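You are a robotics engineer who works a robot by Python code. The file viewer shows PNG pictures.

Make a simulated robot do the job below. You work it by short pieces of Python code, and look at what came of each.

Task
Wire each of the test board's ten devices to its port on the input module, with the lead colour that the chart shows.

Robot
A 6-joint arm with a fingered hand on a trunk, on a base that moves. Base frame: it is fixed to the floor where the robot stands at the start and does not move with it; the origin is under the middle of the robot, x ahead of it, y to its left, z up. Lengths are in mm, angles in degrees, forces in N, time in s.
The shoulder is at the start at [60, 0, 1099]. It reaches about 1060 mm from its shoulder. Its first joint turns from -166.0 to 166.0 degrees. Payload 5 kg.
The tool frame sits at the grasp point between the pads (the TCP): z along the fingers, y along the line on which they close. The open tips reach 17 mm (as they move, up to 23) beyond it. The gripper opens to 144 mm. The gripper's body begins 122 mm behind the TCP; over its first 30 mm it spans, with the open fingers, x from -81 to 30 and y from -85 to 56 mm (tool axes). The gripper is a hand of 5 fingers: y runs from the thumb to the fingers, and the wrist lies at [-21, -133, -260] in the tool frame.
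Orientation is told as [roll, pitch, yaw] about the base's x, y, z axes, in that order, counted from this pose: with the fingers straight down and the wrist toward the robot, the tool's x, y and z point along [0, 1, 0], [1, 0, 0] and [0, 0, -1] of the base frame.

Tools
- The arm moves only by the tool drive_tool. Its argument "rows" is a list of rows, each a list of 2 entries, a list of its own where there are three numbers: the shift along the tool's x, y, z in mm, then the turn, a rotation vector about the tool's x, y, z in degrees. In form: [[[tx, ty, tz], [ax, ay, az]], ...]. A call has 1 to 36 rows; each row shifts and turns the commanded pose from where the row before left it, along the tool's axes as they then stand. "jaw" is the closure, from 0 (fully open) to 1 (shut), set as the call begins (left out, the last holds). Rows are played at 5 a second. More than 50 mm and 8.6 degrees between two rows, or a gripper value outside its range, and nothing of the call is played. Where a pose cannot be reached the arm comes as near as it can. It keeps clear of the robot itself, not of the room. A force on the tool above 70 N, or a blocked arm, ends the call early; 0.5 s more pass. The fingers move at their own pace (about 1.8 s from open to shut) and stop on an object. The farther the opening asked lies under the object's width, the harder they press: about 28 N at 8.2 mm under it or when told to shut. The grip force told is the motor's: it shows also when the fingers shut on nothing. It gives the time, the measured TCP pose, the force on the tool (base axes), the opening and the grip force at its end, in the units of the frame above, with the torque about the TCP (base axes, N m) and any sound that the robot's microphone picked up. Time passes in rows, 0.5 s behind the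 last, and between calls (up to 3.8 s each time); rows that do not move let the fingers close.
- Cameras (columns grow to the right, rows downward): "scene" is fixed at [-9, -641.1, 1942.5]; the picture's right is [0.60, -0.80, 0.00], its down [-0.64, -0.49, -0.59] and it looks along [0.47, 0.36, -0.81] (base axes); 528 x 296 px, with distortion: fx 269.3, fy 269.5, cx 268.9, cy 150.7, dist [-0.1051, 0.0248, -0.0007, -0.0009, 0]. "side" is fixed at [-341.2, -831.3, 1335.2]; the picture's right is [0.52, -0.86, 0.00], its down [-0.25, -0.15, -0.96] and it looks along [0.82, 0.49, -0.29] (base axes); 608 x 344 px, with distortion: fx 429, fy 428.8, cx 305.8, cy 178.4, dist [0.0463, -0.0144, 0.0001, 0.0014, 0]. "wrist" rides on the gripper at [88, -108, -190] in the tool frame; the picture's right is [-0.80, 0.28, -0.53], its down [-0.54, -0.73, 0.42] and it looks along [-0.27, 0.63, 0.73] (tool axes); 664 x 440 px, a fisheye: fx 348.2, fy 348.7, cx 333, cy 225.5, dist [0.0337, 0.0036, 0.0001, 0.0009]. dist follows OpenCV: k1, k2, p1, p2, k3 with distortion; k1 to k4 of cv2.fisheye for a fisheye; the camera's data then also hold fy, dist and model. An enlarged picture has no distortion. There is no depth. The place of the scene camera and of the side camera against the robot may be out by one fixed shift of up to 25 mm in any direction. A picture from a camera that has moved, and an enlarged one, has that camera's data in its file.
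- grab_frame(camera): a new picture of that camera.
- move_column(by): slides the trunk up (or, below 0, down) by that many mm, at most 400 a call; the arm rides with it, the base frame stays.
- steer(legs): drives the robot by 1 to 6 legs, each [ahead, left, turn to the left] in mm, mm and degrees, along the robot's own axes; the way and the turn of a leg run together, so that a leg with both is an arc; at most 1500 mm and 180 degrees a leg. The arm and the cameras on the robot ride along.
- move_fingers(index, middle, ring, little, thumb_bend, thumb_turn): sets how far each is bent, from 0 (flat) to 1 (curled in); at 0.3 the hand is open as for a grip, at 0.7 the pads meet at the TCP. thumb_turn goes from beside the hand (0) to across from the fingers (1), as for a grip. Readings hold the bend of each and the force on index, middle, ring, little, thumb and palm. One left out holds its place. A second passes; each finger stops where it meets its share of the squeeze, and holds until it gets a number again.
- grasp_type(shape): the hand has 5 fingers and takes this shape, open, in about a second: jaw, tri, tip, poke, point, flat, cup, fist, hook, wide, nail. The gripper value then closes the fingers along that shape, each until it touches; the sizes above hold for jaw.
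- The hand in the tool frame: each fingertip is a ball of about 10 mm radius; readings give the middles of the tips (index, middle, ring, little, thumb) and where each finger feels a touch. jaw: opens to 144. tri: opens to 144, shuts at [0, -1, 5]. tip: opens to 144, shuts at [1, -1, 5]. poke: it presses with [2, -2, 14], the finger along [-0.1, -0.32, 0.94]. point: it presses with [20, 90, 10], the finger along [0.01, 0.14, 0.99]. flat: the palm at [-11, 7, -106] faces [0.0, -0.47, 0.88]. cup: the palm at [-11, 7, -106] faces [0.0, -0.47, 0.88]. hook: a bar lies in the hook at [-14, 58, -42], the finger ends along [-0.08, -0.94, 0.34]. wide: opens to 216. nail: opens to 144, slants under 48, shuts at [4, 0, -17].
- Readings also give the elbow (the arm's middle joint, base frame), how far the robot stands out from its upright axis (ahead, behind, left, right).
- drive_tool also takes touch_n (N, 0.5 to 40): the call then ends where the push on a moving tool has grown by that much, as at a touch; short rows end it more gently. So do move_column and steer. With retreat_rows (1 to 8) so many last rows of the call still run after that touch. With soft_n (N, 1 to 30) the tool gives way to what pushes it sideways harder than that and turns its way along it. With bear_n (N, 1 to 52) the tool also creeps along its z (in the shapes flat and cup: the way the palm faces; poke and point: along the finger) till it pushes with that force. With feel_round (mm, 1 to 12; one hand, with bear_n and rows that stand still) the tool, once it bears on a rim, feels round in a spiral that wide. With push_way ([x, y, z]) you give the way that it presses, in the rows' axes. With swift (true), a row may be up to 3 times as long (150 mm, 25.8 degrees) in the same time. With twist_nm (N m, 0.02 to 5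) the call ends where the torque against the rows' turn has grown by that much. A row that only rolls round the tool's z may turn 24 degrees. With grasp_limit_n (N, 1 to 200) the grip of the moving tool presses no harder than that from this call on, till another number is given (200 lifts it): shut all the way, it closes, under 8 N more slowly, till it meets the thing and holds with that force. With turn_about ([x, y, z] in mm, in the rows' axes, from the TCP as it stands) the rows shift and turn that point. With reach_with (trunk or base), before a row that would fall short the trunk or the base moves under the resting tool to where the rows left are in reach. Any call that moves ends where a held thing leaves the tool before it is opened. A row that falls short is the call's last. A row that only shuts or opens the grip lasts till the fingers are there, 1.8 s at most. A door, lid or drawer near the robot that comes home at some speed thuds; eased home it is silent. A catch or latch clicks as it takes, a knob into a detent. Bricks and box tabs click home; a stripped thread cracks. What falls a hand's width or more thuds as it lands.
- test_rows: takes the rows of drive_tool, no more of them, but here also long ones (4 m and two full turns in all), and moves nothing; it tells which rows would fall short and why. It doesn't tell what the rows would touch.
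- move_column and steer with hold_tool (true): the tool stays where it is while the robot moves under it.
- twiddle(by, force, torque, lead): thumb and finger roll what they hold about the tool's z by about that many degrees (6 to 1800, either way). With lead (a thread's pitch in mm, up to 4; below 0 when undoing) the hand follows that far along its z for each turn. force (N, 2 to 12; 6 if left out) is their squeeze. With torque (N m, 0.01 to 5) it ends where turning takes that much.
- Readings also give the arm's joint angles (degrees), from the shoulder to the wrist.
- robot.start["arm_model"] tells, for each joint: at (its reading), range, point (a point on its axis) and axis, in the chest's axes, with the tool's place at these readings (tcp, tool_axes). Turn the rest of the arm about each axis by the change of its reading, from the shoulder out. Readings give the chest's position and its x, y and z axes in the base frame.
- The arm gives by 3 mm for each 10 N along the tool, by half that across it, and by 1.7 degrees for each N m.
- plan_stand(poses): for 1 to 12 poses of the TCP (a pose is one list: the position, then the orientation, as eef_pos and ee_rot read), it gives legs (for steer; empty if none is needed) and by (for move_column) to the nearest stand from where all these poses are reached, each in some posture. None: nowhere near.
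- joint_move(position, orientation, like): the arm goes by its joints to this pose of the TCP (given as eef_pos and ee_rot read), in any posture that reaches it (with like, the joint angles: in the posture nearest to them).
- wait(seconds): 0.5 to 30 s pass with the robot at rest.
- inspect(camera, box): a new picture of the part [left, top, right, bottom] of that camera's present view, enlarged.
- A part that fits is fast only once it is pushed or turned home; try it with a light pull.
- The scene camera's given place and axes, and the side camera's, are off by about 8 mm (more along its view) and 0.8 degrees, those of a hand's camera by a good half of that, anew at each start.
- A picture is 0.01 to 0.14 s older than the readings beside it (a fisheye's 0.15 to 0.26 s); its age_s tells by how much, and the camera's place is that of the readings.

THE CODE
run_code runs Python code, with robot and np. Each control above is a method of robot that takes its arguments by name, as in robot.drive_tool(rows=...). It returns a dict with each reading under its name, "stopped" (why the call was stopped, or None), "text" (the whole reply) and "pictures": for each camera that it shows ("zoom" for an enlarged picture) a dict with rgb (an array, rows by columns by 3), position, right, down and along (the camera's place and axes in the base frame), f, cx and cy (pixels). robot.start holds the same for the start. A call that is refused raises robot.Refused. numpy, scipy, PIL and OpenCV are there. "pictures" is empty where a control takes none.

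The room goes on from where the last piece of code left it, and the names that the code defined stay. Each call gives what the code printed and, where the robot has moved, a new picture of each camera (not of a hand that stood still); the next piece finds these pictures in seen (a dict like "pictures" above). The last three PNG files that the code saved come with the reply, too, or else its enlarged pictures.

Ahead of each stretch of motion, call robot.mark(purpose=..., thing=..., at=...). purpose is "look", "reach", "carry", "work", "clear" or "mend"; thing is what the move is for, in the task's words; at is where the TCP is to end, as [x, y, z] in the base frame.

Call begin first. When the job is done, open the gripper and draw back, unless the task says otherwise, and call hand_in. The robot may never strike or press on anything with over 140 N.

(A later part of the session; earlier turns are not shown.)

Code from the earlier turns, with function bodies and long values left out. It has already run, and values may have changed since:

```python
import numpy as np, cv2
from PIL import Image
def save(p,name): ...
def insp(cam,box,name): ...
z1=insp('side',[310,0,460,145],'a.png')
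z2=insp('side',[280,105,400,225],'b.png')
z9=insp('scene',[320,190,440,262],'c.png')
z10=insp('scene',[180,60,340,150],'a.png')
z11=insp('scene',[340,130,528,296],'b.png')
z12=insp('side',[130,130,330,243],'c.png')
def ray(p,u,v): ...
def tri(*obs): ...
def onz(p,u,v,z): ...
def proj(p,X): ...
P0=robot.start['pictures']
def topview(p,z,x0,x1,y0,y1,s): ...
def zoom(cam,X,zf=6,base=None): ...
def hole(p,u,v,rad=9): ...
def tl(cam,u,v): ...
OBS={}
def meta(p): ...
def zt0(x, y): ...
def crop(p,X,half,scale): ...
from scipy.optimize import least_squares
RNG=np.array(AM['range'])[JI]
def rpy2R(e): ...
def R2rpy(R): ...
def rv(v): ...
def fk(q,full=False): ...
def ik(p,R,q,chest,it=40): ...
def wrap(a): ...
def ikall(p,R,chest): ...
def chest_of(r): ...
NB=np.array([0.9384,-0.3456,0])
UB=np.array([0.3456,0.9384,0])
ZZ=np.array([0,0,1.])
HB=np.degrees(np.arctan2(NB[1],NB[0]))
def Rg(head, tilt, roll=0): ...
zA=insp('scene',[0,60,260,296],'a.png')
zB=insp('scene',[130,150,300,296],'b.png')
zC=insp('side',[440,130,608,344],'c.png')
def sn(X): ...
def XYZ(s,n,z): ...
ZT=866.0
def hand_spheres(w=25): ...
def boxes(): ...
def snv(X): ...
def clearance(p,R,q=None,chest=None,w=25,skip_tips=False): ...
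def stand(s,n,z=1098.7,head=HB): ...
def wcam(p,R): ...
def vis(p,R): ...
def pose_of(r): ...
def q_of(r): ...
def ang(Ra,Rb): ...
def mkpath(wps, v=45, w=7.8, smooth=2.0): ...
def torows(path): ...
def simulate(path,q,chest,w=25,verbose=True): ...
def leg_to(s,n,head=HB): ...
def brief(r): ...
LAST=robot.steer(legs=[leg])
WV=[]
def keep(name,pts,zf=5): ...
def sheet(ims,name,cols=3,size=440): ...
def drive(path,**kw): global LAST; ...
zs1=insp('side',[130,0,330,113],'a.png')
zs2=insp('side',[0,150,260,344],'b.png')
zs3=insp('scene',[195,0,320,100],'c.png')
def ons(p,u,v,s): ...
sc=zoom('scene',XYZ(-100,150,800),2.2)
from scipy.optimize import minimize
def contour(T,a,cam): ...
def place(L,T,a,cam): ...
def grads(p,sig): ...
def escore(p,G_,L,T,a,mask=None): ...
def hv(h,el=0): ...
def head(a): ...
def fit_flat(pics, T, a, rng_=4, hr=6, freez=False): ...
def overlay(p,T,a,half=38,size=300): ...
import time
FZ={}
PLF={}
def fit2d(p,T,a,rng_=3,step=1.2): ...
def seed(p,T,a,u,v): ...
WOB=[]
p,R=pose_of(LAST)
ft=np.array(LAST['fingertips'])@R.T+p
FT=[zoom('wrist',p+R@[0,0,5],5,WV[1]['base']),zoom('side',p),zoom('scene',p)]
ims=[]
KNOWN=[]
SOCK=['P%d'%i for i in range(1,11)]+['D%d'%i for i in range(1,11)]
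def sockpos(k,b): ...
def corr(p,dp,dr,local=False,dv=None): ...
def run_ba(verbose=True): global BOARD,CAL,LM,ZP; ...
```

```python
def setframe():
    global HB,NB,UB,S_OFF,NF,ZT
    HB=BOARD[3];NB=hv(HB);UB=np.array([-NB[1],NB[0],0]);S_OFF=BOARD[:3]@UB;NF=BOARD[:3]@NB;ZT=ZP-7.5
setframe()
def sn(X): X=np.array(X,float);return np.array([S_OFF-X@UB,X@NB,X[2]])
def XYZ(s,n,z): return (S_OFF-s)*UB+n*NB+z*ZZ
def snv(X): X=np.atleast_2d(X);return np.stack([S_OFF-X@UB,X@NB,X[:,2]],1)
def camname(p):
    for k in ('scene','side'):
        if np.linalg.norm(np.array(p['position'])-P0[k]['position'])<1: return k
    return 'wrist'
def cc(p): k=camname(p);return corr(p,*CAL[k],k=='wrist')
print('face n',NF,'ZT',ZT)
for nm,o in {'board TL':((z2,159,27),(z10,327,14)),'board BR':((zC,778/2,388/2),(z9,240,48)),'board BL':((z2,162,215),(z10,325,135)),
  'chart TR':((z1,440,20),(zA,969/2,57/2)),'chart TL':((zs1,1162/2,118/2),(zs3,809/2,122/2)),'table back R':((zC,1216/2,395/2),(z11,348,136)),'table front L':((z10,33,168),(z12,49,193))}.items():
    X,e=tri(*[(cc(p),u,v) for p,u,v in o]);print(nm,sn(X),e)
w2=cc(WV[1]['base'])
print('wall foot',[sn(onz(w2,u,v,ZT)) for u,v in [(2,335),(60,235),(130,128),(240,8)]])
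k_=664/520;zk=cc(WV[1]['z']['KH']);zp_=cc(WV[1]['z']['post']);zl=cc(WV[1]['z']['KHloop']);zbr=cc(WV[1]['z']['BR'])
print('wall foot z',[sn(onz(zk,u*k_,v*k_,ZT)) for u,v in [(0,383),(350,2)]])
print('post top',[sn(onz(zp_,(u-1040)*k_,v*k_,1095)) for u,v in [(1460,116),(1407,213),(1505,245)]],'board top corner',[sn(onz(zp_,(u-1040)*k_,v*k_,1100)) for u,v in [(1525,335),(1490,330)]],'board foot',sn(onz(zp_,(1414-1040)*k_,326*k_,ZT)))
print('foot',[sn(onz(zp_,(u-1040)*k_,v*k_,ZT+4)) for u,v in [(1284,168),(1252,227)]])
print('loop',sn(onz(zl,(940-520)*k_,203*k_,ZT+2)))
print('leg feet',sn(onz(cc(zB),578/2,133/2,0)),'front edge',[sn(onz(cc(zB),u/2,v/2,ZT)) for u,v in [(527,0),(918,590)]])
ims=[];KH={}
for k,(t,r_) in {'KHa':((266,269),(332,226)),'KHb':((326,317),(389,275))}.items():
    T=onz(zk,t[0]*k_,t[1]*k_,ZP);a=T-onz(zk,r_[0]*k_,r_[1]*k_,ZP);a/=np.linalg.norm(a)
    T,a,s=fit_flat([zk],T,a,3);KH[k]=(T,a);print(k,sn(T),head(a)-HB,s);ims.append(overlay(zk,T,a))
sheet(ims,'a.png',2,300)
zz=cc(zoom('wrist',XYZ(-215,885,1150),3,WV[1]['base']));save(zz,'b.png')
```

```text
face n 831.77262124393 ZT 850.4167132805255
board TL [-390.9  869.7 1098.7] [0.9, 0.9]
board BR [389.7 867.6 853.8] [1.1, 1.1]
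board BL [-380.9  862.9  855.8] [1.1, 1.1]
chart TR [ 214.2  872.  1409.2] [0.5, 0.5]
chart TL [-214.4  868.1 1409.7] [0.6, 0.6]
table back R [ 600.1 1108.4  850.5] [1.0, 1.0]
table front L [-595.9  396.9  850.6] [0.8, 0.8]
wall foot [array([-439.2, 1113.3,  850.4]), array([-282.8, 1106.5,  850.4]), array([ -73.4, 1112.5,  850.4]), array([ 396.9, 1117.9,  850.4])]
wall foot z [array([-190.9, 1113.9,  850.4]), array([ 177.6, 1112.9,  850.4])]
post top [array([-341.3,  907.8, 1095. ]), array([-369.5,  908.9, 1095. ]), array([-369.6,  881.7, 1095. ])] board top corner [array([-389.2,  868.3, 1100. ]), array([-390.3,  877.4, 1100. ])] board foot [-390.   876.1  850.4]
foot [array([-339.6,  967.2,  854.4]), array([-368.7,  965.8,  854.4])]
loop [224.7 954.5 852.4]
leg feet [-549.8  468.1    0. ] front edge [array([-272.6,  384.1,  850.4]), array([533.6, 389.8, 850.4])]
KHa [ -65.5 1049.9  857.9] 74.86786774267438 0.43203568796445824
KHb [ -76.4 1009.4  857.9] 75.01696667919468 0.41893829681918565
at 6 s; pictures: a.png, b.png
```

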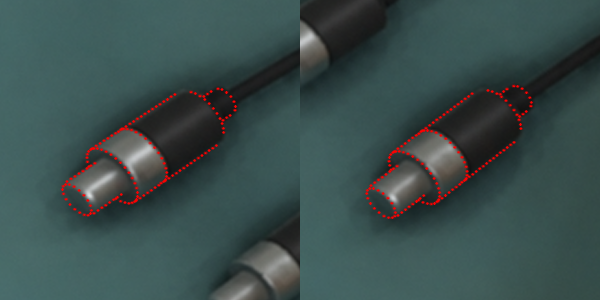

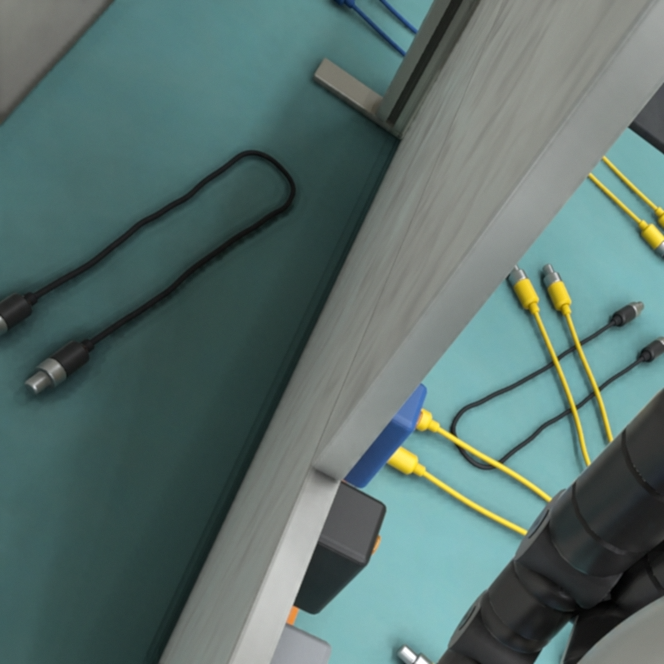

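```python
def hand_spheres(w=25):
    h=w/2+10
    return np.array([[0.5,h,6,10],[3,h+11,-14,12],[10,max(46,h+22),-45,13],[17,44,-98,14],[-10,45,-42,13],[-12,10,-42,12],[-35,44,-50,13],[-35,8,-52,12],[-58,40,-65,13],[-55,8,-66,11],
     [0,-h,4.5,10],[0,-h-12,-22,13],[0,-48,-60,18],[3,-50,-110,28],[-10,44,-96,14],[-36,42,-98,14],[-62,38,-103,15],[0,5,-125,30],[-52,5,-125,30],[0,-35,-150,32],[-50,-35,-150,32],[-21,-67,-172,38],[-21,-91,-204,37],[-21,-112,-232,42],[-21,-133,-260,56],[88,-110,-195,32],[45,-100,-197,20]],float)
def boxes():
    return {'table':([-1900,388,0],[1500,1112,ZT]),'board':([-391,866,ZT],[391,878,1101]),'chart':([-216,866,1100],[216,879,1411]),'wall':([-3000,1108,0],[3000,1300,3000]),
      'postL':([-371,877,ZT],[-339,909,1098]),'postR':([339,877,ZT],[371,909,1098]),
      'module':([-206,NF,862],[206,867,950]),'devices':([-365,NF,980],[365,867,1055])}
def arm_spheres(q,chest):
    x,Rx,pts,axs=fk(q,True);pts=pts@chest[1].T+chest[0];f=chest[1]@axs[3]
    t=np.linspace(0,1,6)[:,None];d=np.arange(30,400,25.)
    A=np.vstack([pts[1]+(pts[2]-pts[1])*t,pts[4]-d[:,None]*f])
    return A,np.r_[[80]*6,np.interp(d,[30,80,180,260,400],[48,42,44,50,62])]
def cl_all(p,R,q=None,chest=None,w=25,skip_tips=False):
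    H=hand_spheres(w);C=H[:,:3]@R.T+p;r=H[:,3]
    if q is not None:
        A,ra=arm_spheres(q,chest);C=np.vstack([C,A]);r=np.r_[r,ra]
    c=snv(C);out={}
    for k,(lo,hi) in boxes().items():
        d=np.linalg.norm(np.maximum(np.maximum(np.array(lo)-c,c-np.array(hi)),0),axis=1)-r
        if skip_tips and k in('table','module','devices'): d[[0,1,10,11]]=999
        out[k]=(float(d.min()),int(d.argmin()))
    return out
def clearance(*a,**k):
    out=cl_all(*a,**k);k=min(out,key=lambda k:out[k][0]);return out[k][0],k,out[k][1]
print('base now',sn(list(LAST['robot x, y, heading'][:2])+[0]))
T,a=KH['KHb'];Gp=T-29*a+[0,0,2.5]
def khpose(x): R=Rg(HB+75+x[0],x[1],x[2]);return Gp-R@[0,0,5],R
res=[]
for bn in (340,380,420):
  for dy in (-10,0,10,20,30):
    for tl_ in (-35,-40,-45,-50,-55):
      for ro in (0,8):
        p,R=khpose([dy,tl_,ro]);chs=stand(-175,bn,1180,HB);q=ikall(p,R,chs)
        if q is None: continue
        o=cl_all(p,R,q,chs,25,True);o.pop('table');res.append((min(v[0] for v in o.values()),bn,dy,tl_,ro,q,{k:(round(v[0]),v[1]) for k,v in o.items() if v[0]<60},sn(p+R@[-21,-133,-260])))
res.sort(key=lambda x:-x[0])
for x in res[:14]: print(x)
```

```text
base now [-163.3  131.5    0. ]
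(1.3679473647155547, 380, -10, -55, 0, array([ -12.4,   52. ,   98.3, -101.1,   75.6,   58.4]), {'board': (1, 36), 'chart': (2, 42), 'wall': (12, 3), 'postL': (18, 34), 'devices': (33, 34)}, array([-290.4,  968. , 1029.6]))
(-1.9155877463267927, 340, -10, -50, 0, array([-10.3,  52.8,  92.7, -97.6,  70.5,  57.1]), {'board': (-2, 35), 'chart': (-2, 40), 'wall': (14, 3), 'postL': (26, 24), 'devices': (29, 34)}, array([-276.4,  961.4, 1046.8]))
(-3.2414952666282986, 420, -10, -55, 0, array([ -13.4,   48.6,  106.2, -102.4,   75.2,   63.6]), {'board': (10, 36), 'chart': (-3, 44), 'wall': (12, 3), 'postL': (20, 34), 'devices': (37, 34)}, array([-290.4,  968. , 1029.6]))
(-4.564375611079647, 380, 0, -55, 8, array([ -11.1,   47.9,  103.4, -101.5,   65.4,   53.7]), {'board': (-4, 35), 'chart': (-5, 40), 'wall': (20, 3), 'postL': (21, 24), 'devices': (23, 33)}, array([-274.4,  950.5, 1046.5]))
(-5.684669512938051, 380, -10, -50, 0, array([-11.1,  48.9, 101.2, -99.5,  69.9,  62.6]), {'board': (5, 35), 'chart': (-6, 41), 'wall': (14, 3), 'postL': (26, 24), 'devices': (33, 34)}, array([-276.4,  961.4, 1046.8]))
(-5.859539601018966, 340, -10, -55, 8, array([-10.2,  56. ,  85.8, -91.9,  73.9,  41.4]), {'board': (14, 36), 'chart': (-6, 41), 'wall': (7, 3), 'postL': (34, 35), 'devices': (51, 35)}, array([-279.9,  990.5, 1046.5]))
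(-7.347927714087341, 340, -10, -55, 0, array([-11.6,  55.9,  89.6, -99.8,  76.1,  52.9]), {'board': (-7, 36), 'chart': (7, 40), 'wall': (12, 3), 'postL': (17, 34), 'devices': (28, 35)}, array([-290.4,  968. , 1029.6]))
(-8.75925141475593, 420, 0, -55, 8, array([ -12. ,   44.6,  111.1, -103.7,   65.4,   59. ]), {'board': (2, 35), 'chart': (-9, 42), 'wall': (20, 3), 'postL': (21, 24), 'devices': (26, 33)}, array([-274.4,  950.5, 1046.5]))
(-9.861135168450929, 380, -10, -55, 8, array([-10.9,  51.8,  94.9, -93.3,  72.6,  47.2]), {'board': (23, 36), 'chart': (-10, 42), 'wall': (7, 3), 'postL': (37, 35), 'devices': (56, 34)}, array([-279.9,  990.5, 1046.5]))
(-10.129422315598138, 340, 0, -55, 8, array([-10.3,  51.7,  95.1, -99.2,  65.6,  48.1]), {'board': (-10, 35), 'chart': (-1, 39), 'wall': (20, 3), 'postL': (21, 24), 'devices': (21, 34)}, array([-274.4,  950.5, 1046.5]))
(-10.130111486532563, 420, -10, -50, 0, array([ -12. ,   45.5,  109. , -101.2,   69.6,   67.8]), {'board': (11, 35), 'chart': (-10, 42), 'wall': (14, 3), 'postL': (26, 24), 'devices': (36, 33)}, array([-276.4,  961.4, 1046.8]))
(-12.113485171096897, 340, -10, -45, 0, array([ -8.9,  49.8,  95.6, -95.8,  64.8,  61.1]), {'board': (0, 35), 'chart': (-12, 38), 'wall': (16, 3), 'postL': (34, 24), 'devices': (29, 33)}, array([-261. ,  954.3, 1062.6]))
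(-13.7443474640258, 340, 0, -50, 8, array([ -8.8,  49.1,  96.9, -96.1,  60.4,  50.4]), {'board': (-4, 34), 'chart': (-14, 38), 'wall': (20, 3), 'postL': (33, 24), 'devices': (25, 33)}, array([-258.8,  948.8, 1063.5]))
(-14.603692305484515, 420, -10, -55, 8, array([-11.7,  48. , 103.2, -94.7,  71.5,  52.6]), {'board': (31, 36), 'chart': (-15, 44), 'wall': (7, 3), 'postL': (40, 34)}, array([-279.9,  990.5, 1046.5]))
at 6 s; pictures: none, as the robot has not moved
```

```python
def arm_spheres(q,chest):
    x,Rx,pts,axs=fk(q,True);pts=pts@chest[1].T+chest[0];f=chest[1]@axs[3]
    t=np.linspace(0,1,6)[:,None];d=np.arange(30,400,15.)
    A=np.vstack([pts[1]+(pts[2]-pts[1])*t,pts[4]-d[:,None]*f])
    return A,np.r_[[80]*6,np.interp(d,[30,70,170,230,300,400],[46,38,38,47,50,62])]
def base_cl(bs,bn,bh):
    leg=np.hypot(bs+527,max(0,445-bn))-319
    c,s=np.cos(np.radians(bh)),np.sin(np.radians(bh))
    col=min(388-(bn+x*c-y*s) for x,y in [(-85,105),(-85,-105)])
    return leg,col
def evalkh(x,key='KHb',show=False):
    T,a=KH[key];Gp=T-x[6]*a+[0,0,2.5];R=Rg(HB+75+x[0],x[1],x[2]);p=Gp-R@[0,0,5]
    chs=stand(x[3],x[4],1180,HB+x[5]);q,ok=ik(p,R,[-12+x[5],50,100,-100,75,58],chs)
    if not ok: return -200
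    o=cl_all(p,R,q,chs,28,True);o.pop('table');leg,col=base_cl(*x[3:6])
    if show: print(x,q,{k:(round(v[0]),v[1]) for k,v in o.items() if v[0]<70},'leg',round(leg),'col',round(col),'W',sn(p+R@[-21,-133,-260]))
    v=np.array([v[0] for v in o.values()]+[leg,col]);return -3*np.log(np.exp(-v/3).sum())
for bnds in ([(-15,25),(-75,-30),(-6,6),(-260,-100),(300,450),(0,0.01),(24,32)],[(-15,25),(-75,-30),(-6,6),(-260,-100),(300,450),(0,70),(24,32)],[(-30,30),(-80,-30),(-15,15),(-260,-100),(300,450),(0,70),(24,32)]):
    r=minimize(lambda x:-evalkh(x),[-8,-55,0,-180,390,min(20,bnds[5][1]),28],method='L-BFGS-B',bounds=bnds,options=dict(eps=0.2,maxiter=80))
    print(round(-r.fun,1));evalkh(r.x,show=True)
```

```text
7.9
[ -15.   -53.1   -6.  -194.1  407.     0.    24. ] [ -12.    51.   102.7 -103.9   78.8   68. ] {'board': (13, 39), 'chart': (12, 52), 'wall': (11, 3), 'postL': (14, 37), 'devices': (42, 35)} leg 16 col 66 W [-301.   972.4 1021.7]
8.3
[ -13.2  -51.7   -3.1 -189.8  395.1   27.8   24.1] [  19.5   50.2  101.4 -103.7   73.1   65.5] {'board': (11, 38), 'chart': (13, 48), 'wall': (11, 3), 'postL': (19, 36), 'devices': (40, 34)} leg 22 col 19 W [-292.5  969.6 1033.5]
12.5
[ -30.   -41.5  -15.  -193.7  381.3   31.4   24. ] [  24.    53.5   94.5 -100.7   80.6   77.4] {'board': (18, 39), 'chart': (16, 48), 'wall': (16, 3), 'postL': (20, 37), 'devices': (51, 37)} leg 20 col 25 W [-296.1  986.6 1031.1]
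at 6 s; pictures: none, as the robot has not moved
```

```python
zf=robot.inspect(camera='side',box=[160,250,330,344])['pictures']['zoom']
im=np.clip((zf['rgb']/255.)**0.55*1.2,0,1)*255;im=np.ascontiguousarray(cv2.resize(im.astype(np.uint8),None,fx=2,fy=2,interpolation=cv2.INTER_CUBIC))
c=cc(zf)
for n_,col in [(1110,(255,0,0)),(1150,(0,0,255))]:
    for u,v in proj(c,[XYZ(s,n_,0) for s in np.arange(-1600,-200,60)])*2: cv2.circle(im,(int(u),int(v)),2,col,-1)
Image.fromarray(im).save('a.png')
zf2=robot.inspect(camera='scene',box=[410,180,498,230])['pictures']['zoom'];im=np.ascontiguousarray(cv2.resize(zf2['rgb'],None,fx=2,fy=2,interpolation=cv2.INTER_CUBIC));c=cc(zf2)
for n_,col in [(1110,(255,0,0)),(1150,(0,0,255))]:
    for u,v in proj(c,[XYZ(s,n_,850) for s in np.arange(400,800,15)])*2: cv2.circle(im,(int(u),int(v)),2,col,-1)
Image.fromarray(im).save('b.png')
```

```text
at 6 s; pictures: a.png, b.png
```

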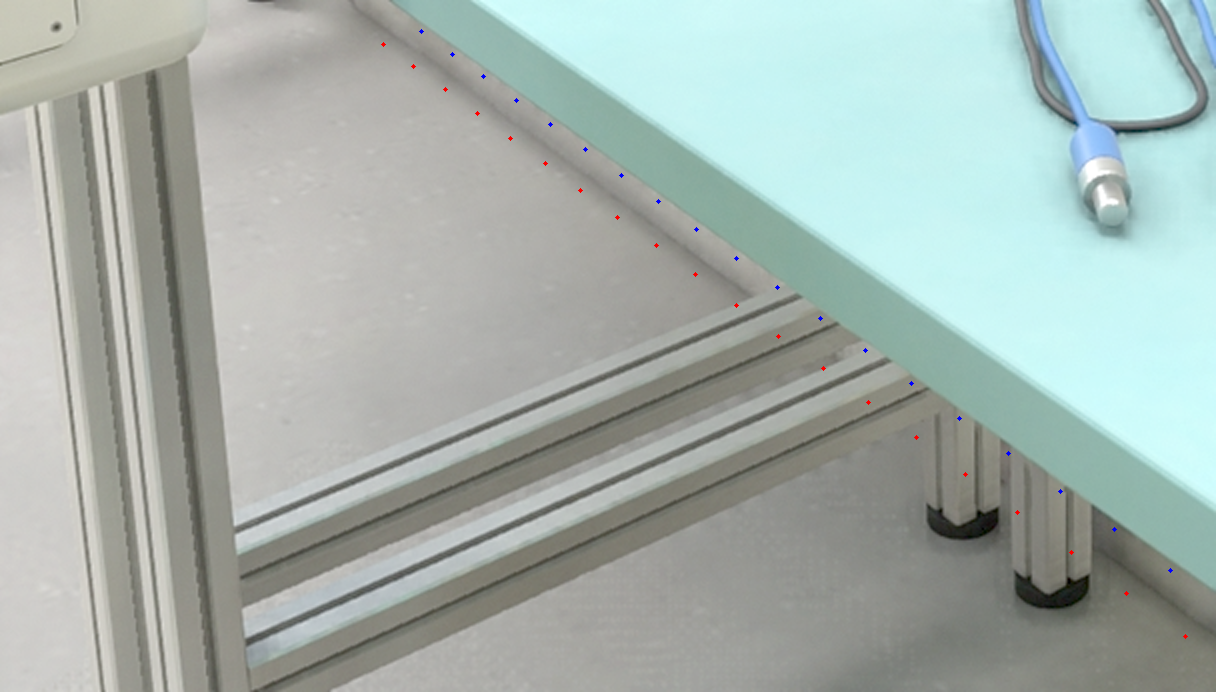

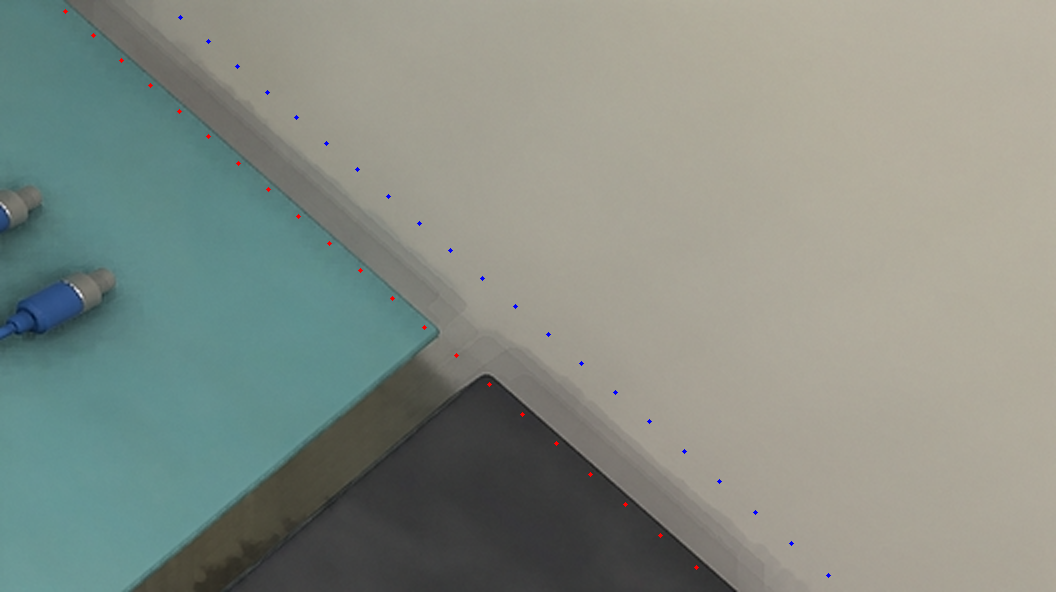

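```python
def boxes():
    return {'table':([-1900,388,0],[1500,1113,ZT]),'board':([-391,866,ZT],[391,878,1101]),'chart':([-216,866,1100],[216,879,1411]),'wall':([-3000,1126,0],[3000,1300,3000]),
      'postL':([-371,877,ZT],[-339,909,1098]),'postR':([339,877,ZT],[371,909,1098]),
      'module':([-206,NF,862],[206,867,950]),'devices':([-365,NF,980],[365,867,1055])}
c=cc(zf);print('back leg',sn(onz(c,1051/2,594/2,0)),sn(onz(c,962/2,525/2,0)))
def onn(p,u,v,n):
    o,d=ray(p,u,v);return o+d*(n-o@NB)/(d@NB)
print('front leg edges',[sn(onn(c,u/2,300/2,n)) for u,n in [(135,448),(210,488)]])
for bnds in ([(-15,25),(-75,-30),(-3,3),(-260,-100),(300,440),(0,0.01),(22,32)],[(-15,25),(-75,-30),(-3,3),(-260,-100),(300,440),(0,70),(22,32)],[(-22,30),(-80,-30),(-8,8),(-260,-100),(300,440),(0,70),(22,32)],[(-22,30),(-80,-30),(-8,8),(-260,-100),(300,440),(0,0.01),(22,32)]):
    r=minimize(lambda x:-evalkh(x),[-12,-55,0,-185,400,min(20,bnds[5][1]),24],method='L-BFGS-B',bounds=bnds,options=dict(eps=0.2,maxiter=80))
    print(round(-r.fun,1));evalkh(r.x,show=True)
```

```text
back leg [-552.6 1069.6    0. ] [-653.5 1070.5    0. ]
front leg edges [array([-522.3,  448. ,  483.7]), array([-524. ,  488. ,  467.4])]
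13.0
[ -15.   -60.3    3.  -197.5  366.3    0.    22. ] [-10.9  58.6  86.5 -98.1  83.1  45. ] {'board': (20, 40), 'chart': (15, 50), 'wall': (20, 3), 'postL': (17, 39), 'devices': (55, 38)} leg 20 col 107 W [-308.  1005.3 1016.7]
15.7
[ -15.   -58.9    3.  -190.5  379.6   30.7   22. ] [ 22.3  56.7  89.5 -98.8  79.7  47.7] {'board': (23, 40), 'chart': (19, 49), 'wall': (20, 3), 'postL': (19, 38), 'devices': (58, 38)} leg 24 col 28 W [-304.7 1003.8 1021.9]
15.5
[ -21.5  -54.3   -5.5 -192.1  388.4   27.2   22. ] [  18.3   56.3   91.3 -100.2   83.4   59. ] {'board': (25, 40), 'chart': (19, 52), 'wall': (21, 3), 'postL': (19, 39), 'devices': (59, 38)} leg 21 col 27 W [-306.9 1004.7 1018.4]
11.8
[ -19.9  -58.9   -4.4 -195.4  392.4    0.    22. ] [ -12.2   58.1   90.4 -100.7   88.2   54.7] {'board': (25, 41), 'chart': (14, 53), 'wall': (19, 3), 'postL': (16, 40), 'devices': (58, 39)} leg 17 col 81 W [-315.  1008.9 1004.7]
at 6 s; pictures: none, as the robot has not moved
```

```python
_hs=hand_spheres
def hand_spheres(w=25):
    H=_hs(w);H[25]=[88,-111,-196,25];return H
def sdist(C,r,tips=True):
    c=snv(C);out=[]
    for k,(lo,hi) in boxes().items():
        e=np.maximum(np.array(lo)-c,c-np.array(hi));d=np.linalg.norm(np.maximum(e,0),axis=1)+np.minimum(e.max(1),0)-r
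        if k in('table','module','devices') and not tips: d[[0,1,2,4,5,10,11]]=999
        out.append(d)
    return np.array(out)
def cl_all(p,R,q=None,chest=None,w=25,skip_tips=False):
    H=hand_spheres(w);C=H[:,:3]@R.T+p;r=H[:,3]
    if q is not None:
        A,ra=arm_spheres(q,chest);C=np.vstack([C,A]);r=np.r_[r,ra]
    return {k:(float(d.min()),int(d.argmin())) for k,d in zip(boxes(),sdist(C,r,not skip_tips))}
def evalkh(x,key='KHb',show=False):
    T,a=KH[key];Gp=T-x[6]*a+[0,0,2.5];R=Rg(HB+75+x[0],x[1],x[2]);p=Gp-R@[0,0,5]
    chs=stand(x[3],x[4],1180,HB+x[5]);q,ok=ik(p,R,[-12+x[5],50,100,-100,75,58],chs)
    if not ok: return -200
    o=cl_all(p,R,q,chs,28,True);leg,col=base_cl(*x[3:6])
    if show: print(x,q,{k:(round(v[0]),v[1]) for k,v in o.items() if v[0]<70},'leg',round(leg),'col',round(col),'W',sn(p+R@[-21,-133,-260]));return p,R,q,chs
    v=np.array([v[0] for v in o.values()]+[leg-4,col-8]);return -3*np.log(np.exp(-v/3).sum())
r=minimize(lambda x:-evalkh(x),[-14,-52,0,-185,385,25,22],method='L-BFGS-B',bounds=[(-17,25),(-75,-30),(-3,3),(-260,-100),(300,440),(0,45),(21,32)],options=dict(eps=0.2,maxiter=80))
XK=r.x;pK,RK,qK,chK=evalkh(XK,show=True)
def fkw(q,chest):
    x,R=fk(q);return chest[1]@x+chest[0],chest[1]@R
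def optpath(qa,qb,chest,N=16,margin=40,w=25,init=None,tipfree=False,extra=None):
    H=hand_spheres(w);t=np.linspace(0,1,N+1)
    Qi=np.array(qa)+(np.array(qb)-qa)*t[:,None] if init is None else np.stack([np.interp(t,np.linspace(0,1,len(init)),np.array(init)[:,j]) for j in range(6)],1)
    mg=margin*np.ones(N+1)
    def one(q,i):
        p,R=fkw(q,chest);A,ra=arm_spheres(q,chest)
        d=sdist(np.vstack([H[:,:3]@R.T+p,A]),np.r_[H[:,3],ra],not tipfree).min(0)
        pen=np.r_[np.maximum(mg[i]-d,0)**2/25,np.maximum(0,12-np.minimum(q-RNG[:,0],RNG[:,1]-q))*3,max(0,18-abs(q[4]))*3]
        if extra: pen=np.r_[pen,extra(p,R,t[i])]
        return p,pen
    cache={}
    def res(x):
        Q=np.vstack([qa,x.reshape(-1,6),qb]);o=[]
        for i,q in enumerate(Q):
            k=(i,q.tobytes())
            if k not in cache: cache[k]=one(q,i)
            o.append(cache[k])
        P=np.array([a[0] for a in o]);Z=np.hstack([Q*1.5,P*0.45])
        return np.concatenate([np.r_[(Z[i+1]-Z[i]),1.5*(Z[i+1]-2*Z[i]+Z[max(i-1,0)])*(i>0),o[i][1]*(i>0)] for i in range(N)])
    m=len(res(Qi[1:-1].ravel()))//N;sp=np.zeros((m*N,6*(N-1)),bool)
    for i in range(N):
        for j in (i-1,i,i+1):
            if 1<=j<=N-1: sp[i*m:(i+1)*m,6*(j-1):6*j]=True
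    s=least_squares(res,Qi[1:-1].ravel(),jac_sparsity=sp,max_nfev=60,diff_step=1e-4)
    return np.vstack([qa,s.x.reshape(-1,6),qb])
p,R=pose_of(LAST)
# hold-tool check while the base comes forward
q=q_of(LAST)
for t in np.linspace(0,1,6):
    chs=stand(-163+(XK[3]+163)*t,131+(XK[4]-131)*t,1180,HB+XK[5]*t);q,ok=ik(p,R,q,chs);print(ok,q,clearance(p,R,q,chs))
qS=q
aK=KH['KHb'][1];pK1=pK+aK*22+[0,0,16];qK1,_=ik(pK1,RK,qK,chK);print({k:(round(v[0]),v[1]) for k,v in cl_all(pK1,RK,qK1,chK,28,True).items()})
pm=XYZ(-300,1000,1160);Rm=Rg(HB+45,-15,0);qm,ok=ik(pm,Rm,(qS+qK)/2,chK);print(ok,qm)
t0=time.time();QI=optpath(qS,qK1,chK,20,45,28,[qS,qm,qK1],True);print(time.time()-t0)
for q in QI:
    a_,b_=fkw(q,chK);print(q,sn(a_),'%.0f %s %d'%clearance(a_,b_,q,chK,28,True))
```

```text
[ -17.   -56.6    1.5 -190.3  366.2   33.1   21. ] [ 25.4  57.8  86.  -97.2  79.8  48. ] {'table': (25, 25), 'board': (22, 40), 'chart': (19, 48), 'wall': (19, 3), 'postL': (21, 38), 'devices': (58, 38)} leg 27 col 36 W [-302.2 1006.  1027.2]
True [-23.2  39.9  58.8 -69.8 119.2  80.7] (39.83578225266639, 'chart', 3)
True [-17.3  30.5  73.7 -65.9 112.7  87.5] (39.83578225266639, 'chart', 3)
True [-11.4  22.5  85.5 -63.5 108.4  92.1] (39.83578225266639, 'chart', 3)
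True [ -5.6  15.1  95.6 -61.9 105.5  95.5] (39.83578225266639, 'chart', 3)
True [  0.1   8.2 104.5 -60.8 103.8  98.1] (39.83578225266639, 'chart', 3)
True [  5.5   1.3 112.5 -60.1 103.1 100. ] (39.83578225266639, 'chart', 3)
{'table': (41, 25), 'board': (32, 40), 'chart': (33, 49), 'wall': (14, 3), 'postL': (16, 38), 'postR': (411, 0), 'module': (114, 12), 'devices': (69, 38)}
True [ 11.7  19.8  87.2 -67.1  88.1  47.8]
3.7358551025390625
[  5.5   1.3 112.5 -60.1 103.1 100. ] [-308.2  822.8 1134.8] 40 chart 3
[  4.7   2.7 109.8 -62.7 103.3  97.2] [-313.5  841.4 1146.5] 36 board 0
[  4.4   4.6 107.  -65.2 103.1  94.4] [-316.4  861.6 1154.1] 37 board 0
[  4.4   7.  104.4 -67.6 102.6  91.6] [-317.2  882.2 1156.9] 41 board 0
[  4.7   9.8 101.8 -69.8 101.8  88.8] [-316.5  902.5 1156.1] 41 chart 6
[  5.1  12.6  99.5 -71.9 101.   85.9] [-313.7  921.8 1152.1] 38 postL 10
[  5.7  15.6  97.5 -73.8 100.1  83.1] [-308.1  938.7 1144.1] 36 postL 10
[  6.7  18.4  96.1 -75.4  99.2  80.1] [-298.4  951.5 1131.6] 37 chart 8
[  7.9  21.1  95.2 -76.5  98.5  77.3] [-285.4  959.5 1116. ] 40 chart 8
[  9.4  23.7  94.5 -77.3  97.8  74.6] [-270.2  964.4 1098.7] 43 postL 11
[ 10.9  26.2  93.9 -78.1  97.2  71.9] [-254.   967.5 1080.6] 46 postL 12
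[ 12.4  28.8  93.3 -78.7  96.5  69.3] [-237.2  969.6 1062.2] 51 postL 12
[ 13.9  31.4  92.7 -79.4  95.7  66.7] [-220.1  971.1 1043.6] 52 wall 25
[ 15.5  34.1  92.  -80.1  94.9  64.2] [-202.8  972.3 1024.9] 48 wall 25
[ 17.   36.8  91.2 -80.9  93.9  61.7] [-185.4  973.3 1006.2] 45 wall 25
[ 18.4  39.5  90.3 -81.8  92.9  59.1] [-167.9  974.4  987.4] 43 wall 25
[ 19.8  42.3  89.4 -82.9  91.7  56.6] [-150.4  976.   968.4] 43 wall 25
[ 21.1  45.3  88.3 -84.3  90.2  54.1] [-132.9  978.7  949. ] 44 wall 25
[ 22.2  48.6  87.2 -86.4  88.3  51.4] [-115.4  983.8  928.4] 40 wall 3
[ 23.1  52.3  86.  -89.8  85.8  48.5] [-98.  993.5 905.9] 29 wall 3
[ 23.5  56.8  84.8 -95.8  82.   45.3] [ -80.9 1011.9  879.2] 14 wall 3
at 6 s; pictures: none, as the robot has not moved
```

```python
robot.mark(purpose='reach',thing='black lead behind the test board',at=pK.round().tolist())
LAST=robot.move_column(by=82);brief(LAST);print(LAST['chest position'],LAST['trunk travel left (down, up)'])
z=zoom('side',XYZ(-50,250,930),2.5);c=cc(z);im=np.ascontiguousarray(z['rgb'])
for zz_,col in [(ZT,(255,0,0)),(940,(0,0,255))]:
    for u,v in proj(c,[XYZ(-33,n,zz_) for n in np.arange(50,340,20)]): cv2.circle(im,(int(u),int(v)),1,col,-1)
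Image.fromarray(im).save('a.png')
```

```text
t 8.0 stopped None | sn [-309.4  821.3 1215.7] rpy [2.1, 4.0, -116.3] | F [0.3, -0.3, 0.3] M [0.01, -0.01, 0.0] | w 28.2 grip 0.1 ff [0.1, 0.0, 0.0, 0.0, 0.0, 0.0] | q [-23.6  39.9  47.  -81.4 135.7  64.2]
[165.8, 67.7, 1178.5] [-590.0, 0.0]
at 8 s; pictures: scene, wrist, side, a.png
```

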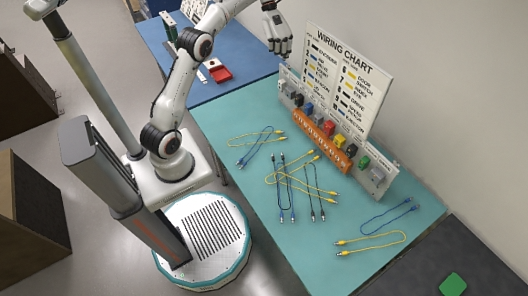

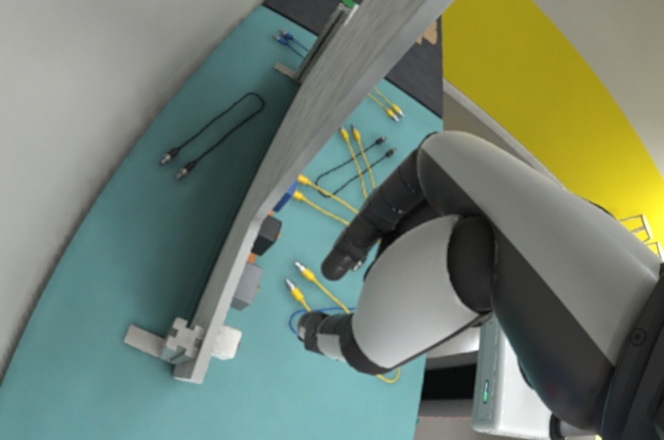

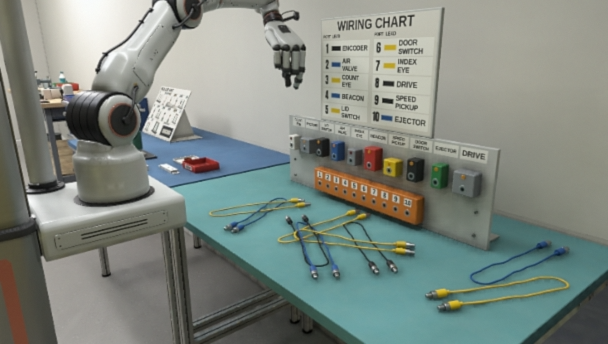

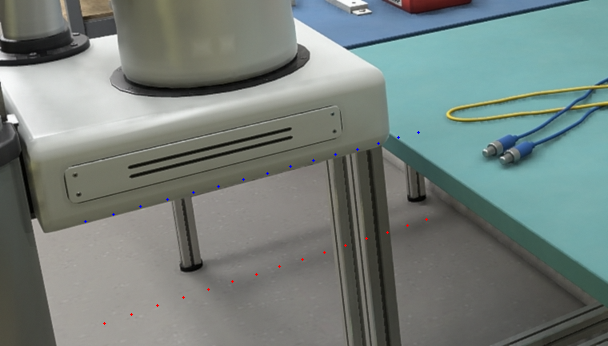

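```python
X,e=tri((cc(zs2),160/2,262/2),(cc(sc),192,147));print('collar corner',sn(X)-[-163.3,131.5,0],e)
d=sn(X)-[-163.3,131.5,0];h=np.radians(XK[5]);print('corner n at stand',XK[4]+d[1]*np.cos(h)+d[0]*np.sin(h))
d=keep('v3',{'KH':KH['KHb'][0],'YL':PLF['YLa'][0]+[0,0,-15],'YX':PLF['YXb'][0]+[0,0,-15]},4.5)
print(leg_to(XK[3],XK[4],HB+XK[5]))
```

```text
collar corner [ 120.4 -117.9 1016.4] [1.3, 1.3]
corner n at stand 333.3521326443921
cam in tool [  87.9 -107.3 -189.6] [-0.07, 0.02, 0.05]
[236.3, -40.4, 33.8]
at 8 s; pictures: 114_zoom.png, 115_zoom.png, 116_zoom.png
```

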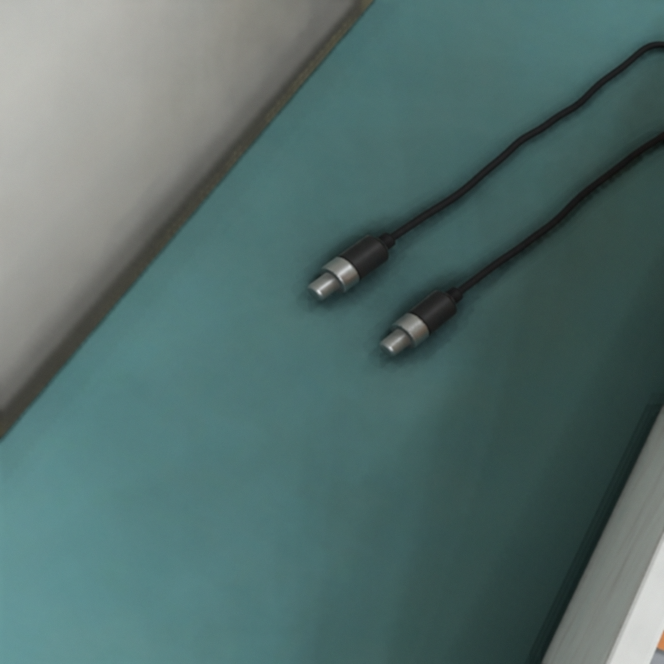

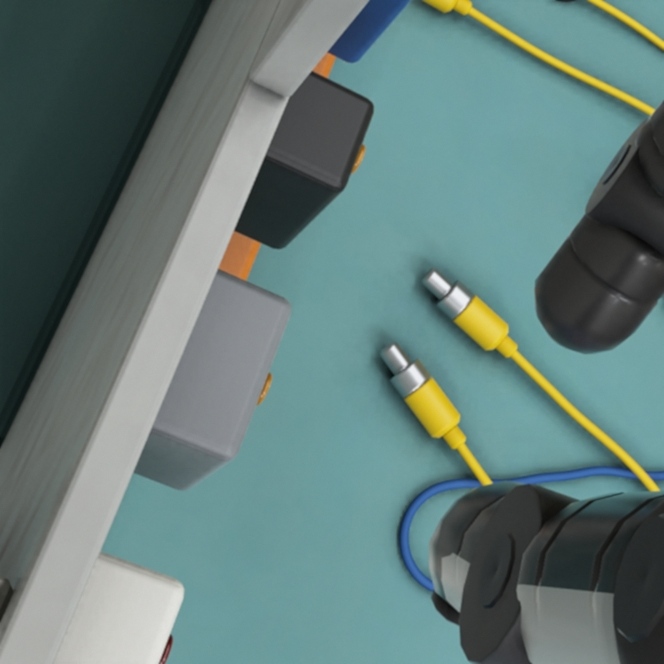

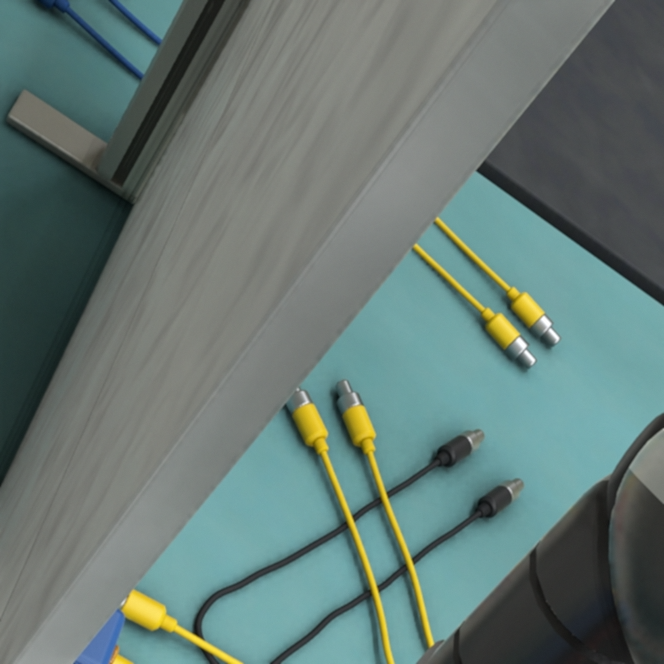

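```python
LAST=robot.steer(legs=[leg_to(XK[3]+2,XK[4],HB+XK[5])],hold_tool=True);brief(LAST)
print('base',sn(list(LAST['robot x, y, heading'][:2])+[0]),LAST['robot x, y, heading'][2]-HB,sn(LAST['chest position']),LAST['chest axes'])
```

```text
t 13.2 stopped None | sn [-307.9  822.  1217.5] rpy [2.1, 4.3, -116.0] | F [0.2, 0.3, 1.1] M [-0.04, 0.02, 0.03] | w 27.8 grip 0.1 ff [0.1, 0.0, 0.0, 0.0, 0.0, 0.1] | q [  5.9  -2.1 104.1 -67.1 117.2  86.8]
base [-192.2  366.6    0. ] 33.186970602477075 [-191.1  366.8 1177.9] [[0.972, 0.2348, -0.0007], [-0.2348, 0.972, -0.0003], [0.0006, 0.0005, 1.0]]
at 13 s; pictures: scene, wrist, side
```

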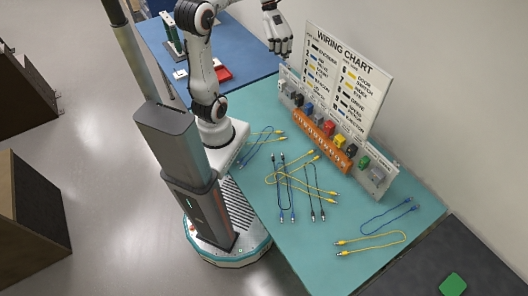

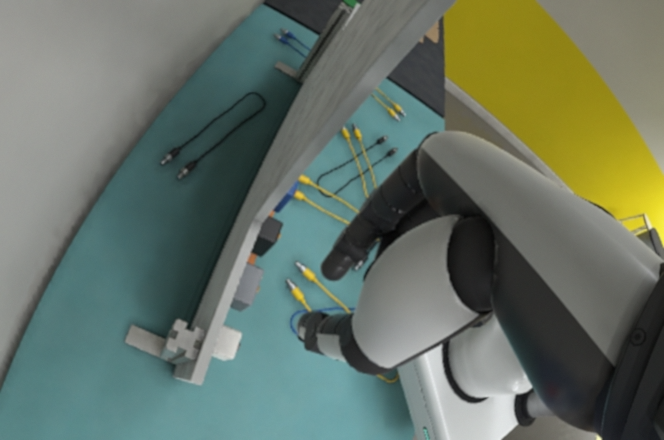

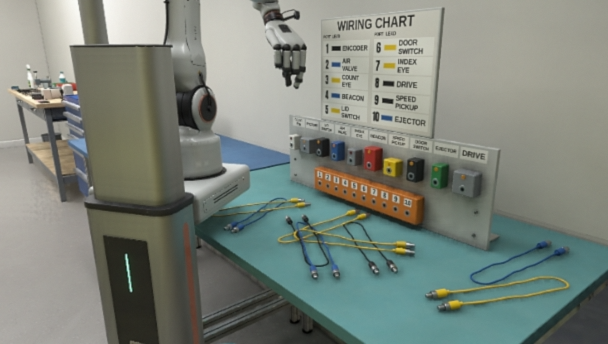

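```python
def qnow():
    p,R=pose_of(LAST);return ik(p,R,q_of(LAST),chest_of(LAST))[0]
def qpath(Q,chest,v=40,w=7.5,smooth=2.0): return mkpath([fkw(q,chest) for q in Q],v,w,smooth)
ch=chest_of(LAST);qS=qnow()
pK1=pK-20*(-UB)-3*NB+[0,0,22];qK1,_=ik(pK1,RK,qK,ch)
print({k:(round(v[0]),v[1]) for k,v in cl_all(pK1,RK,qK1,ch,28,True).items()})
qK,_=ik(pK,RK,qK,ch);print({k:(round(v[0]),v[1]) for k,v in cl_all(pK,RK,qK,ch,28,True).items()})
qm,ok=ik(XYZ(-300,970,1160),Rm,(qS+qK)/2,ch)
QI=optpath(qS,qK1,ch,20,50,28,[qS,qm,qK1],True)
for q in QI[::2]:
    a_,b_=fkw(q,ch);print(q,sn(a_),'%.0f %s %d'%clearance(a_,b_,q,ch,28,True))
pth=qpath(QI[:19],ch,30,6);inf=simulate(pth,qS,ch,28)
tr=robot.test_rows(rows=torows(pth));print(tr['text'])
if inf['ok'] and inf['clear'][0]>30 and 'every row' in tr['text']:
    drive(pth);print(sn(LAST['chest position']),'q model',inf['Q'][-1])
```

```text
{'table': (47, 25), 'board': (30, 39), 'chart': (34, 48), 'wall': (22, 3), 'postL': (14, 37), 'postR': (407, 0), 'module': (105, 12), 'devices': (67, 37)}
{'table': (25, 25), 'board': (22, 40), 'chart': (19, 48), 'wall': (19, 3), 'postL': (21, 38), 'postR': (389, 0), 'module': (108, 12), 'devices': (58, 38)}
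[  5.8  -2.2 104.1 -67.3 117.4  86.7] [-307.9  821.9 1217.5] 40 chart 3
[  3.4   4.4 101.2 -72.  113.9  81.3] [-318.8  857.3 1199.3] 46 chart 2
[  3.   10.6  98.1 -76.3 110.4  75.9] [-318.6  893.6 1180.9] 46 chart 6
[  4.   16.2  95.4 -79.8 107.   70.6] [-308.5  927.2 1160.9] 41 chart 8
[  6.6  21.2  93.7 -81.6 104.1  66.1] [-283.7  950.1 1134.5] 44 chart 8
[  9.9  25.8  92.7 -82.1 102.   62.4] [-253.1  960.1 1100.5] 50 postL 12
[ 13.1  30.6  91.8 -82.2  99.8  59.1] [-221.5  964.8 1063.7] 57 postL 12
[ 16.3  35.4  90.7 -82.4  97.4  55.9] [-189.4  967.9 1026. ] 52 wall 25
[ 19.3  40.6  89.2 -83.2  94.5  52.8] [-156.6  971.3  987.3] 46 wall 25
[ 22.   46.5  87.7 -85.8  90.3  49.8] [-121.4  979.3  944.5] 44 wall 3
[ 23.7  54.7  87.5 -95.9  81.6  46.1] [ -79.6 1003.2  885.1] 14 postL 37
rows 18 ik True q end [ 22.   46.5  87.7 -85.8  90.3  49.8] limit margin 43 (J3) min|J5| 90 max step 3 clear 39 chart #3
every row is in reach
fingertips at the last pose, as now bent (base frame): [[953.0, -282.0, 941.0], [981.0, -236.0, 999.0], [971.0, -234.0, 1023.0], [966.0, -233.0, 1041.0], [935.0, -236.0, 940.0]]
t 17.8 stopped None | sn [-122.2  978.2  944.5] rpy [-45.3, -2.7, -67.6] | F [-0.3, -0.5, -0.7] M [0.02, 0.03, -0.01] | w 27.8 grip 0.0 ff [0.1, 0.0, 0.0, 0.0, 0.0, 0.0] | q [ 21.9  46.2  88.  -85.5  89.9  49.9]
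   err [-0.8 -1.2 -0. ] 0.35
[-189.6  368.1 1177.9] q model [ 22.   46.5  87.7 -85.8  90.3  49.8]
at 18 s; pictures: scene, wrist, side
```

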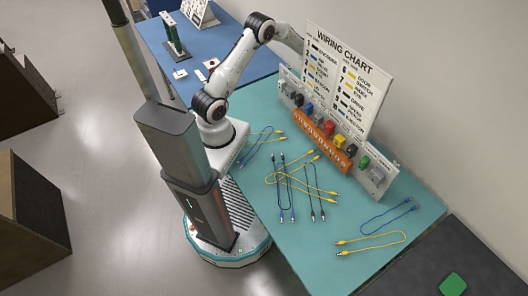

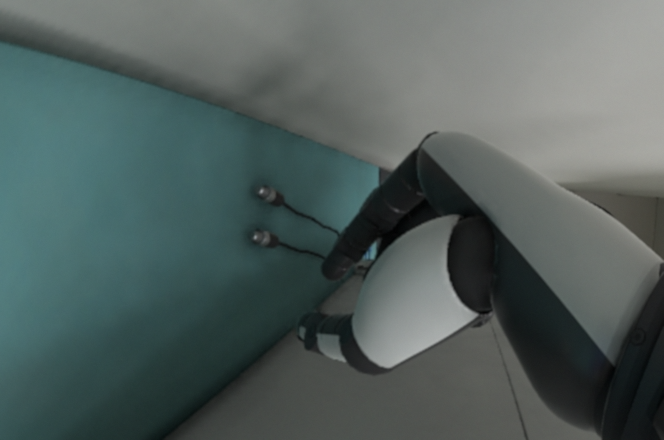

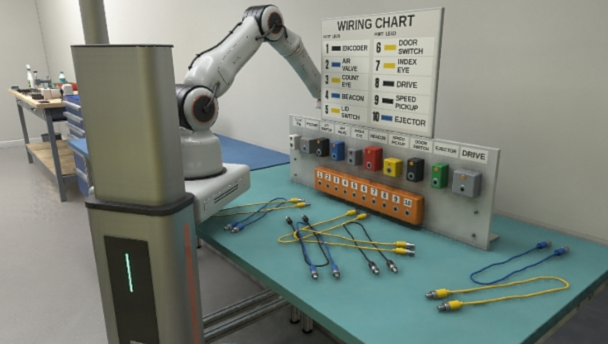

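```python
d=keep('v4',{'KH':(KH['KHb'][0]+KH['KHa'][0])/2-20*aK},5)
ims=[]
for k in KH:
    T,a=KH[k];pics=[cc(WV[i]['z']['KH']) for i in (1,2,3)]
    for i,z in zip((1,2,3),pics):
        T1,uv,s,x=fit2d(z,T,a,4.8);print(k,i,x,round(s,2));ims.append(overlay(z,T1,a));WOB.append((k,i,meta(WV[i]['z']['KH']),uv))
    OBS[k]=[];PLF[k]=KH[k]
for k in ('YLa','YLb','YXa','YXb','KBa','KBb','YRa','YRb'):
    z0=WV[2]['z']['YL' if k[:2]=='YL' else 'YX'];z=cc(z0);a=PLF[k][1];T1,uv,s,x=fit2d(z,LM[k]+25*a,a,4.8);print(k,x,round(s,2))
    if s>0.4: WOB.append((k,2,meta(z0),uv))
sheet(ims,'a.png',3,300)
run_ba()
for k in KH: print(k,sn(LM[k]+25*KH[k][1]),'was',sn(KH[k][0]))
A,ra=arm_spheres(qnow(),chest_of(LAST));ims=[]
for cam in ('side','scene'):
    z=cc(zoom(cam,XYZ(-290,830,1230),3.2));z=crop(z,XYZ(-290,830,1230),170,2);im=np.ascontiguousarray(z['rgb'])
    for X,r_ in list(zip(A,ra))[6::3]:
        u,v=proj(z,X)[0];cv2.circle(im,(int(u),int(v)),int(r_*z['f']/((X-z['position'])@z['along'])),(255,0,0),1)
    ims.append(im)
sheet(ims,'b.png',2,680)
```

```text
cam in tool [  88.  -106.6 -189. ] [-0.17, 0.02, 0.11]
KHa 1 [ 0. -0.] 0.43
KHa 2 [-0.1 -1.1] 0.44
KHa 3 [-2.   0.2] 0.54
KHb 1 [-0.  0.] 0.42
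KHb 2 [-0. -1.] 0.41
KHb 3 [-2.2  0.2] 0.58
YLa [ 0.1 -0.4] 0.55
YLb [ 0.2 -0.6] 0.55
YXa [1.6 0.2] 0.48
YXb [ 1.4 -0.1] 0.57
KBa [0.  0.6] 0.54
KBb [0.1 0.5] 0.54
YRa [0.9 0.2] 0.46
YRb [1.2 0.2] 0.46
rms 0.49
scene [ -9.8   4.2 -13.7] [0.17, -0.53, 0.09]
side [-20.9   4.5 -15.3] [0.22, -0.3, 0.56]
wrist [ 1.1  0.4 -8.3] [-0.31, 0.05, 0.04]
board [767.15, -323.25, 895.24, -19.71, 105.14, 73.99, 0.15, -0.07] sd [1.19, 0.85, 0.77, 0.17, 0.19, 0.05, 0.28, 0.2]
plug z 857.5 0.8 wrist sd [1.05, 0.87, 1.42, 0.13, 0.12, 0.15]
[[-0.03, -0.06, 0.22, 0.07, -0.03, -0.12], [0.24, -0.01, 0.07, 0.03, 0.0, 0.03], [0.14, 0.22, -0.13, 0.04, 0.02, 0.07], [0.02, -0.3, 0.56, -0.07, 0.02, 0.02]]
KHa [ -65.6 1049.8  857.5] was [ -65.5 1049.9  857.9]
KHb [ -76.7 1009.3  857.5] was [ -76.4 1009.4  857.9]
at 18 s; pictures: a.png, b.png
```

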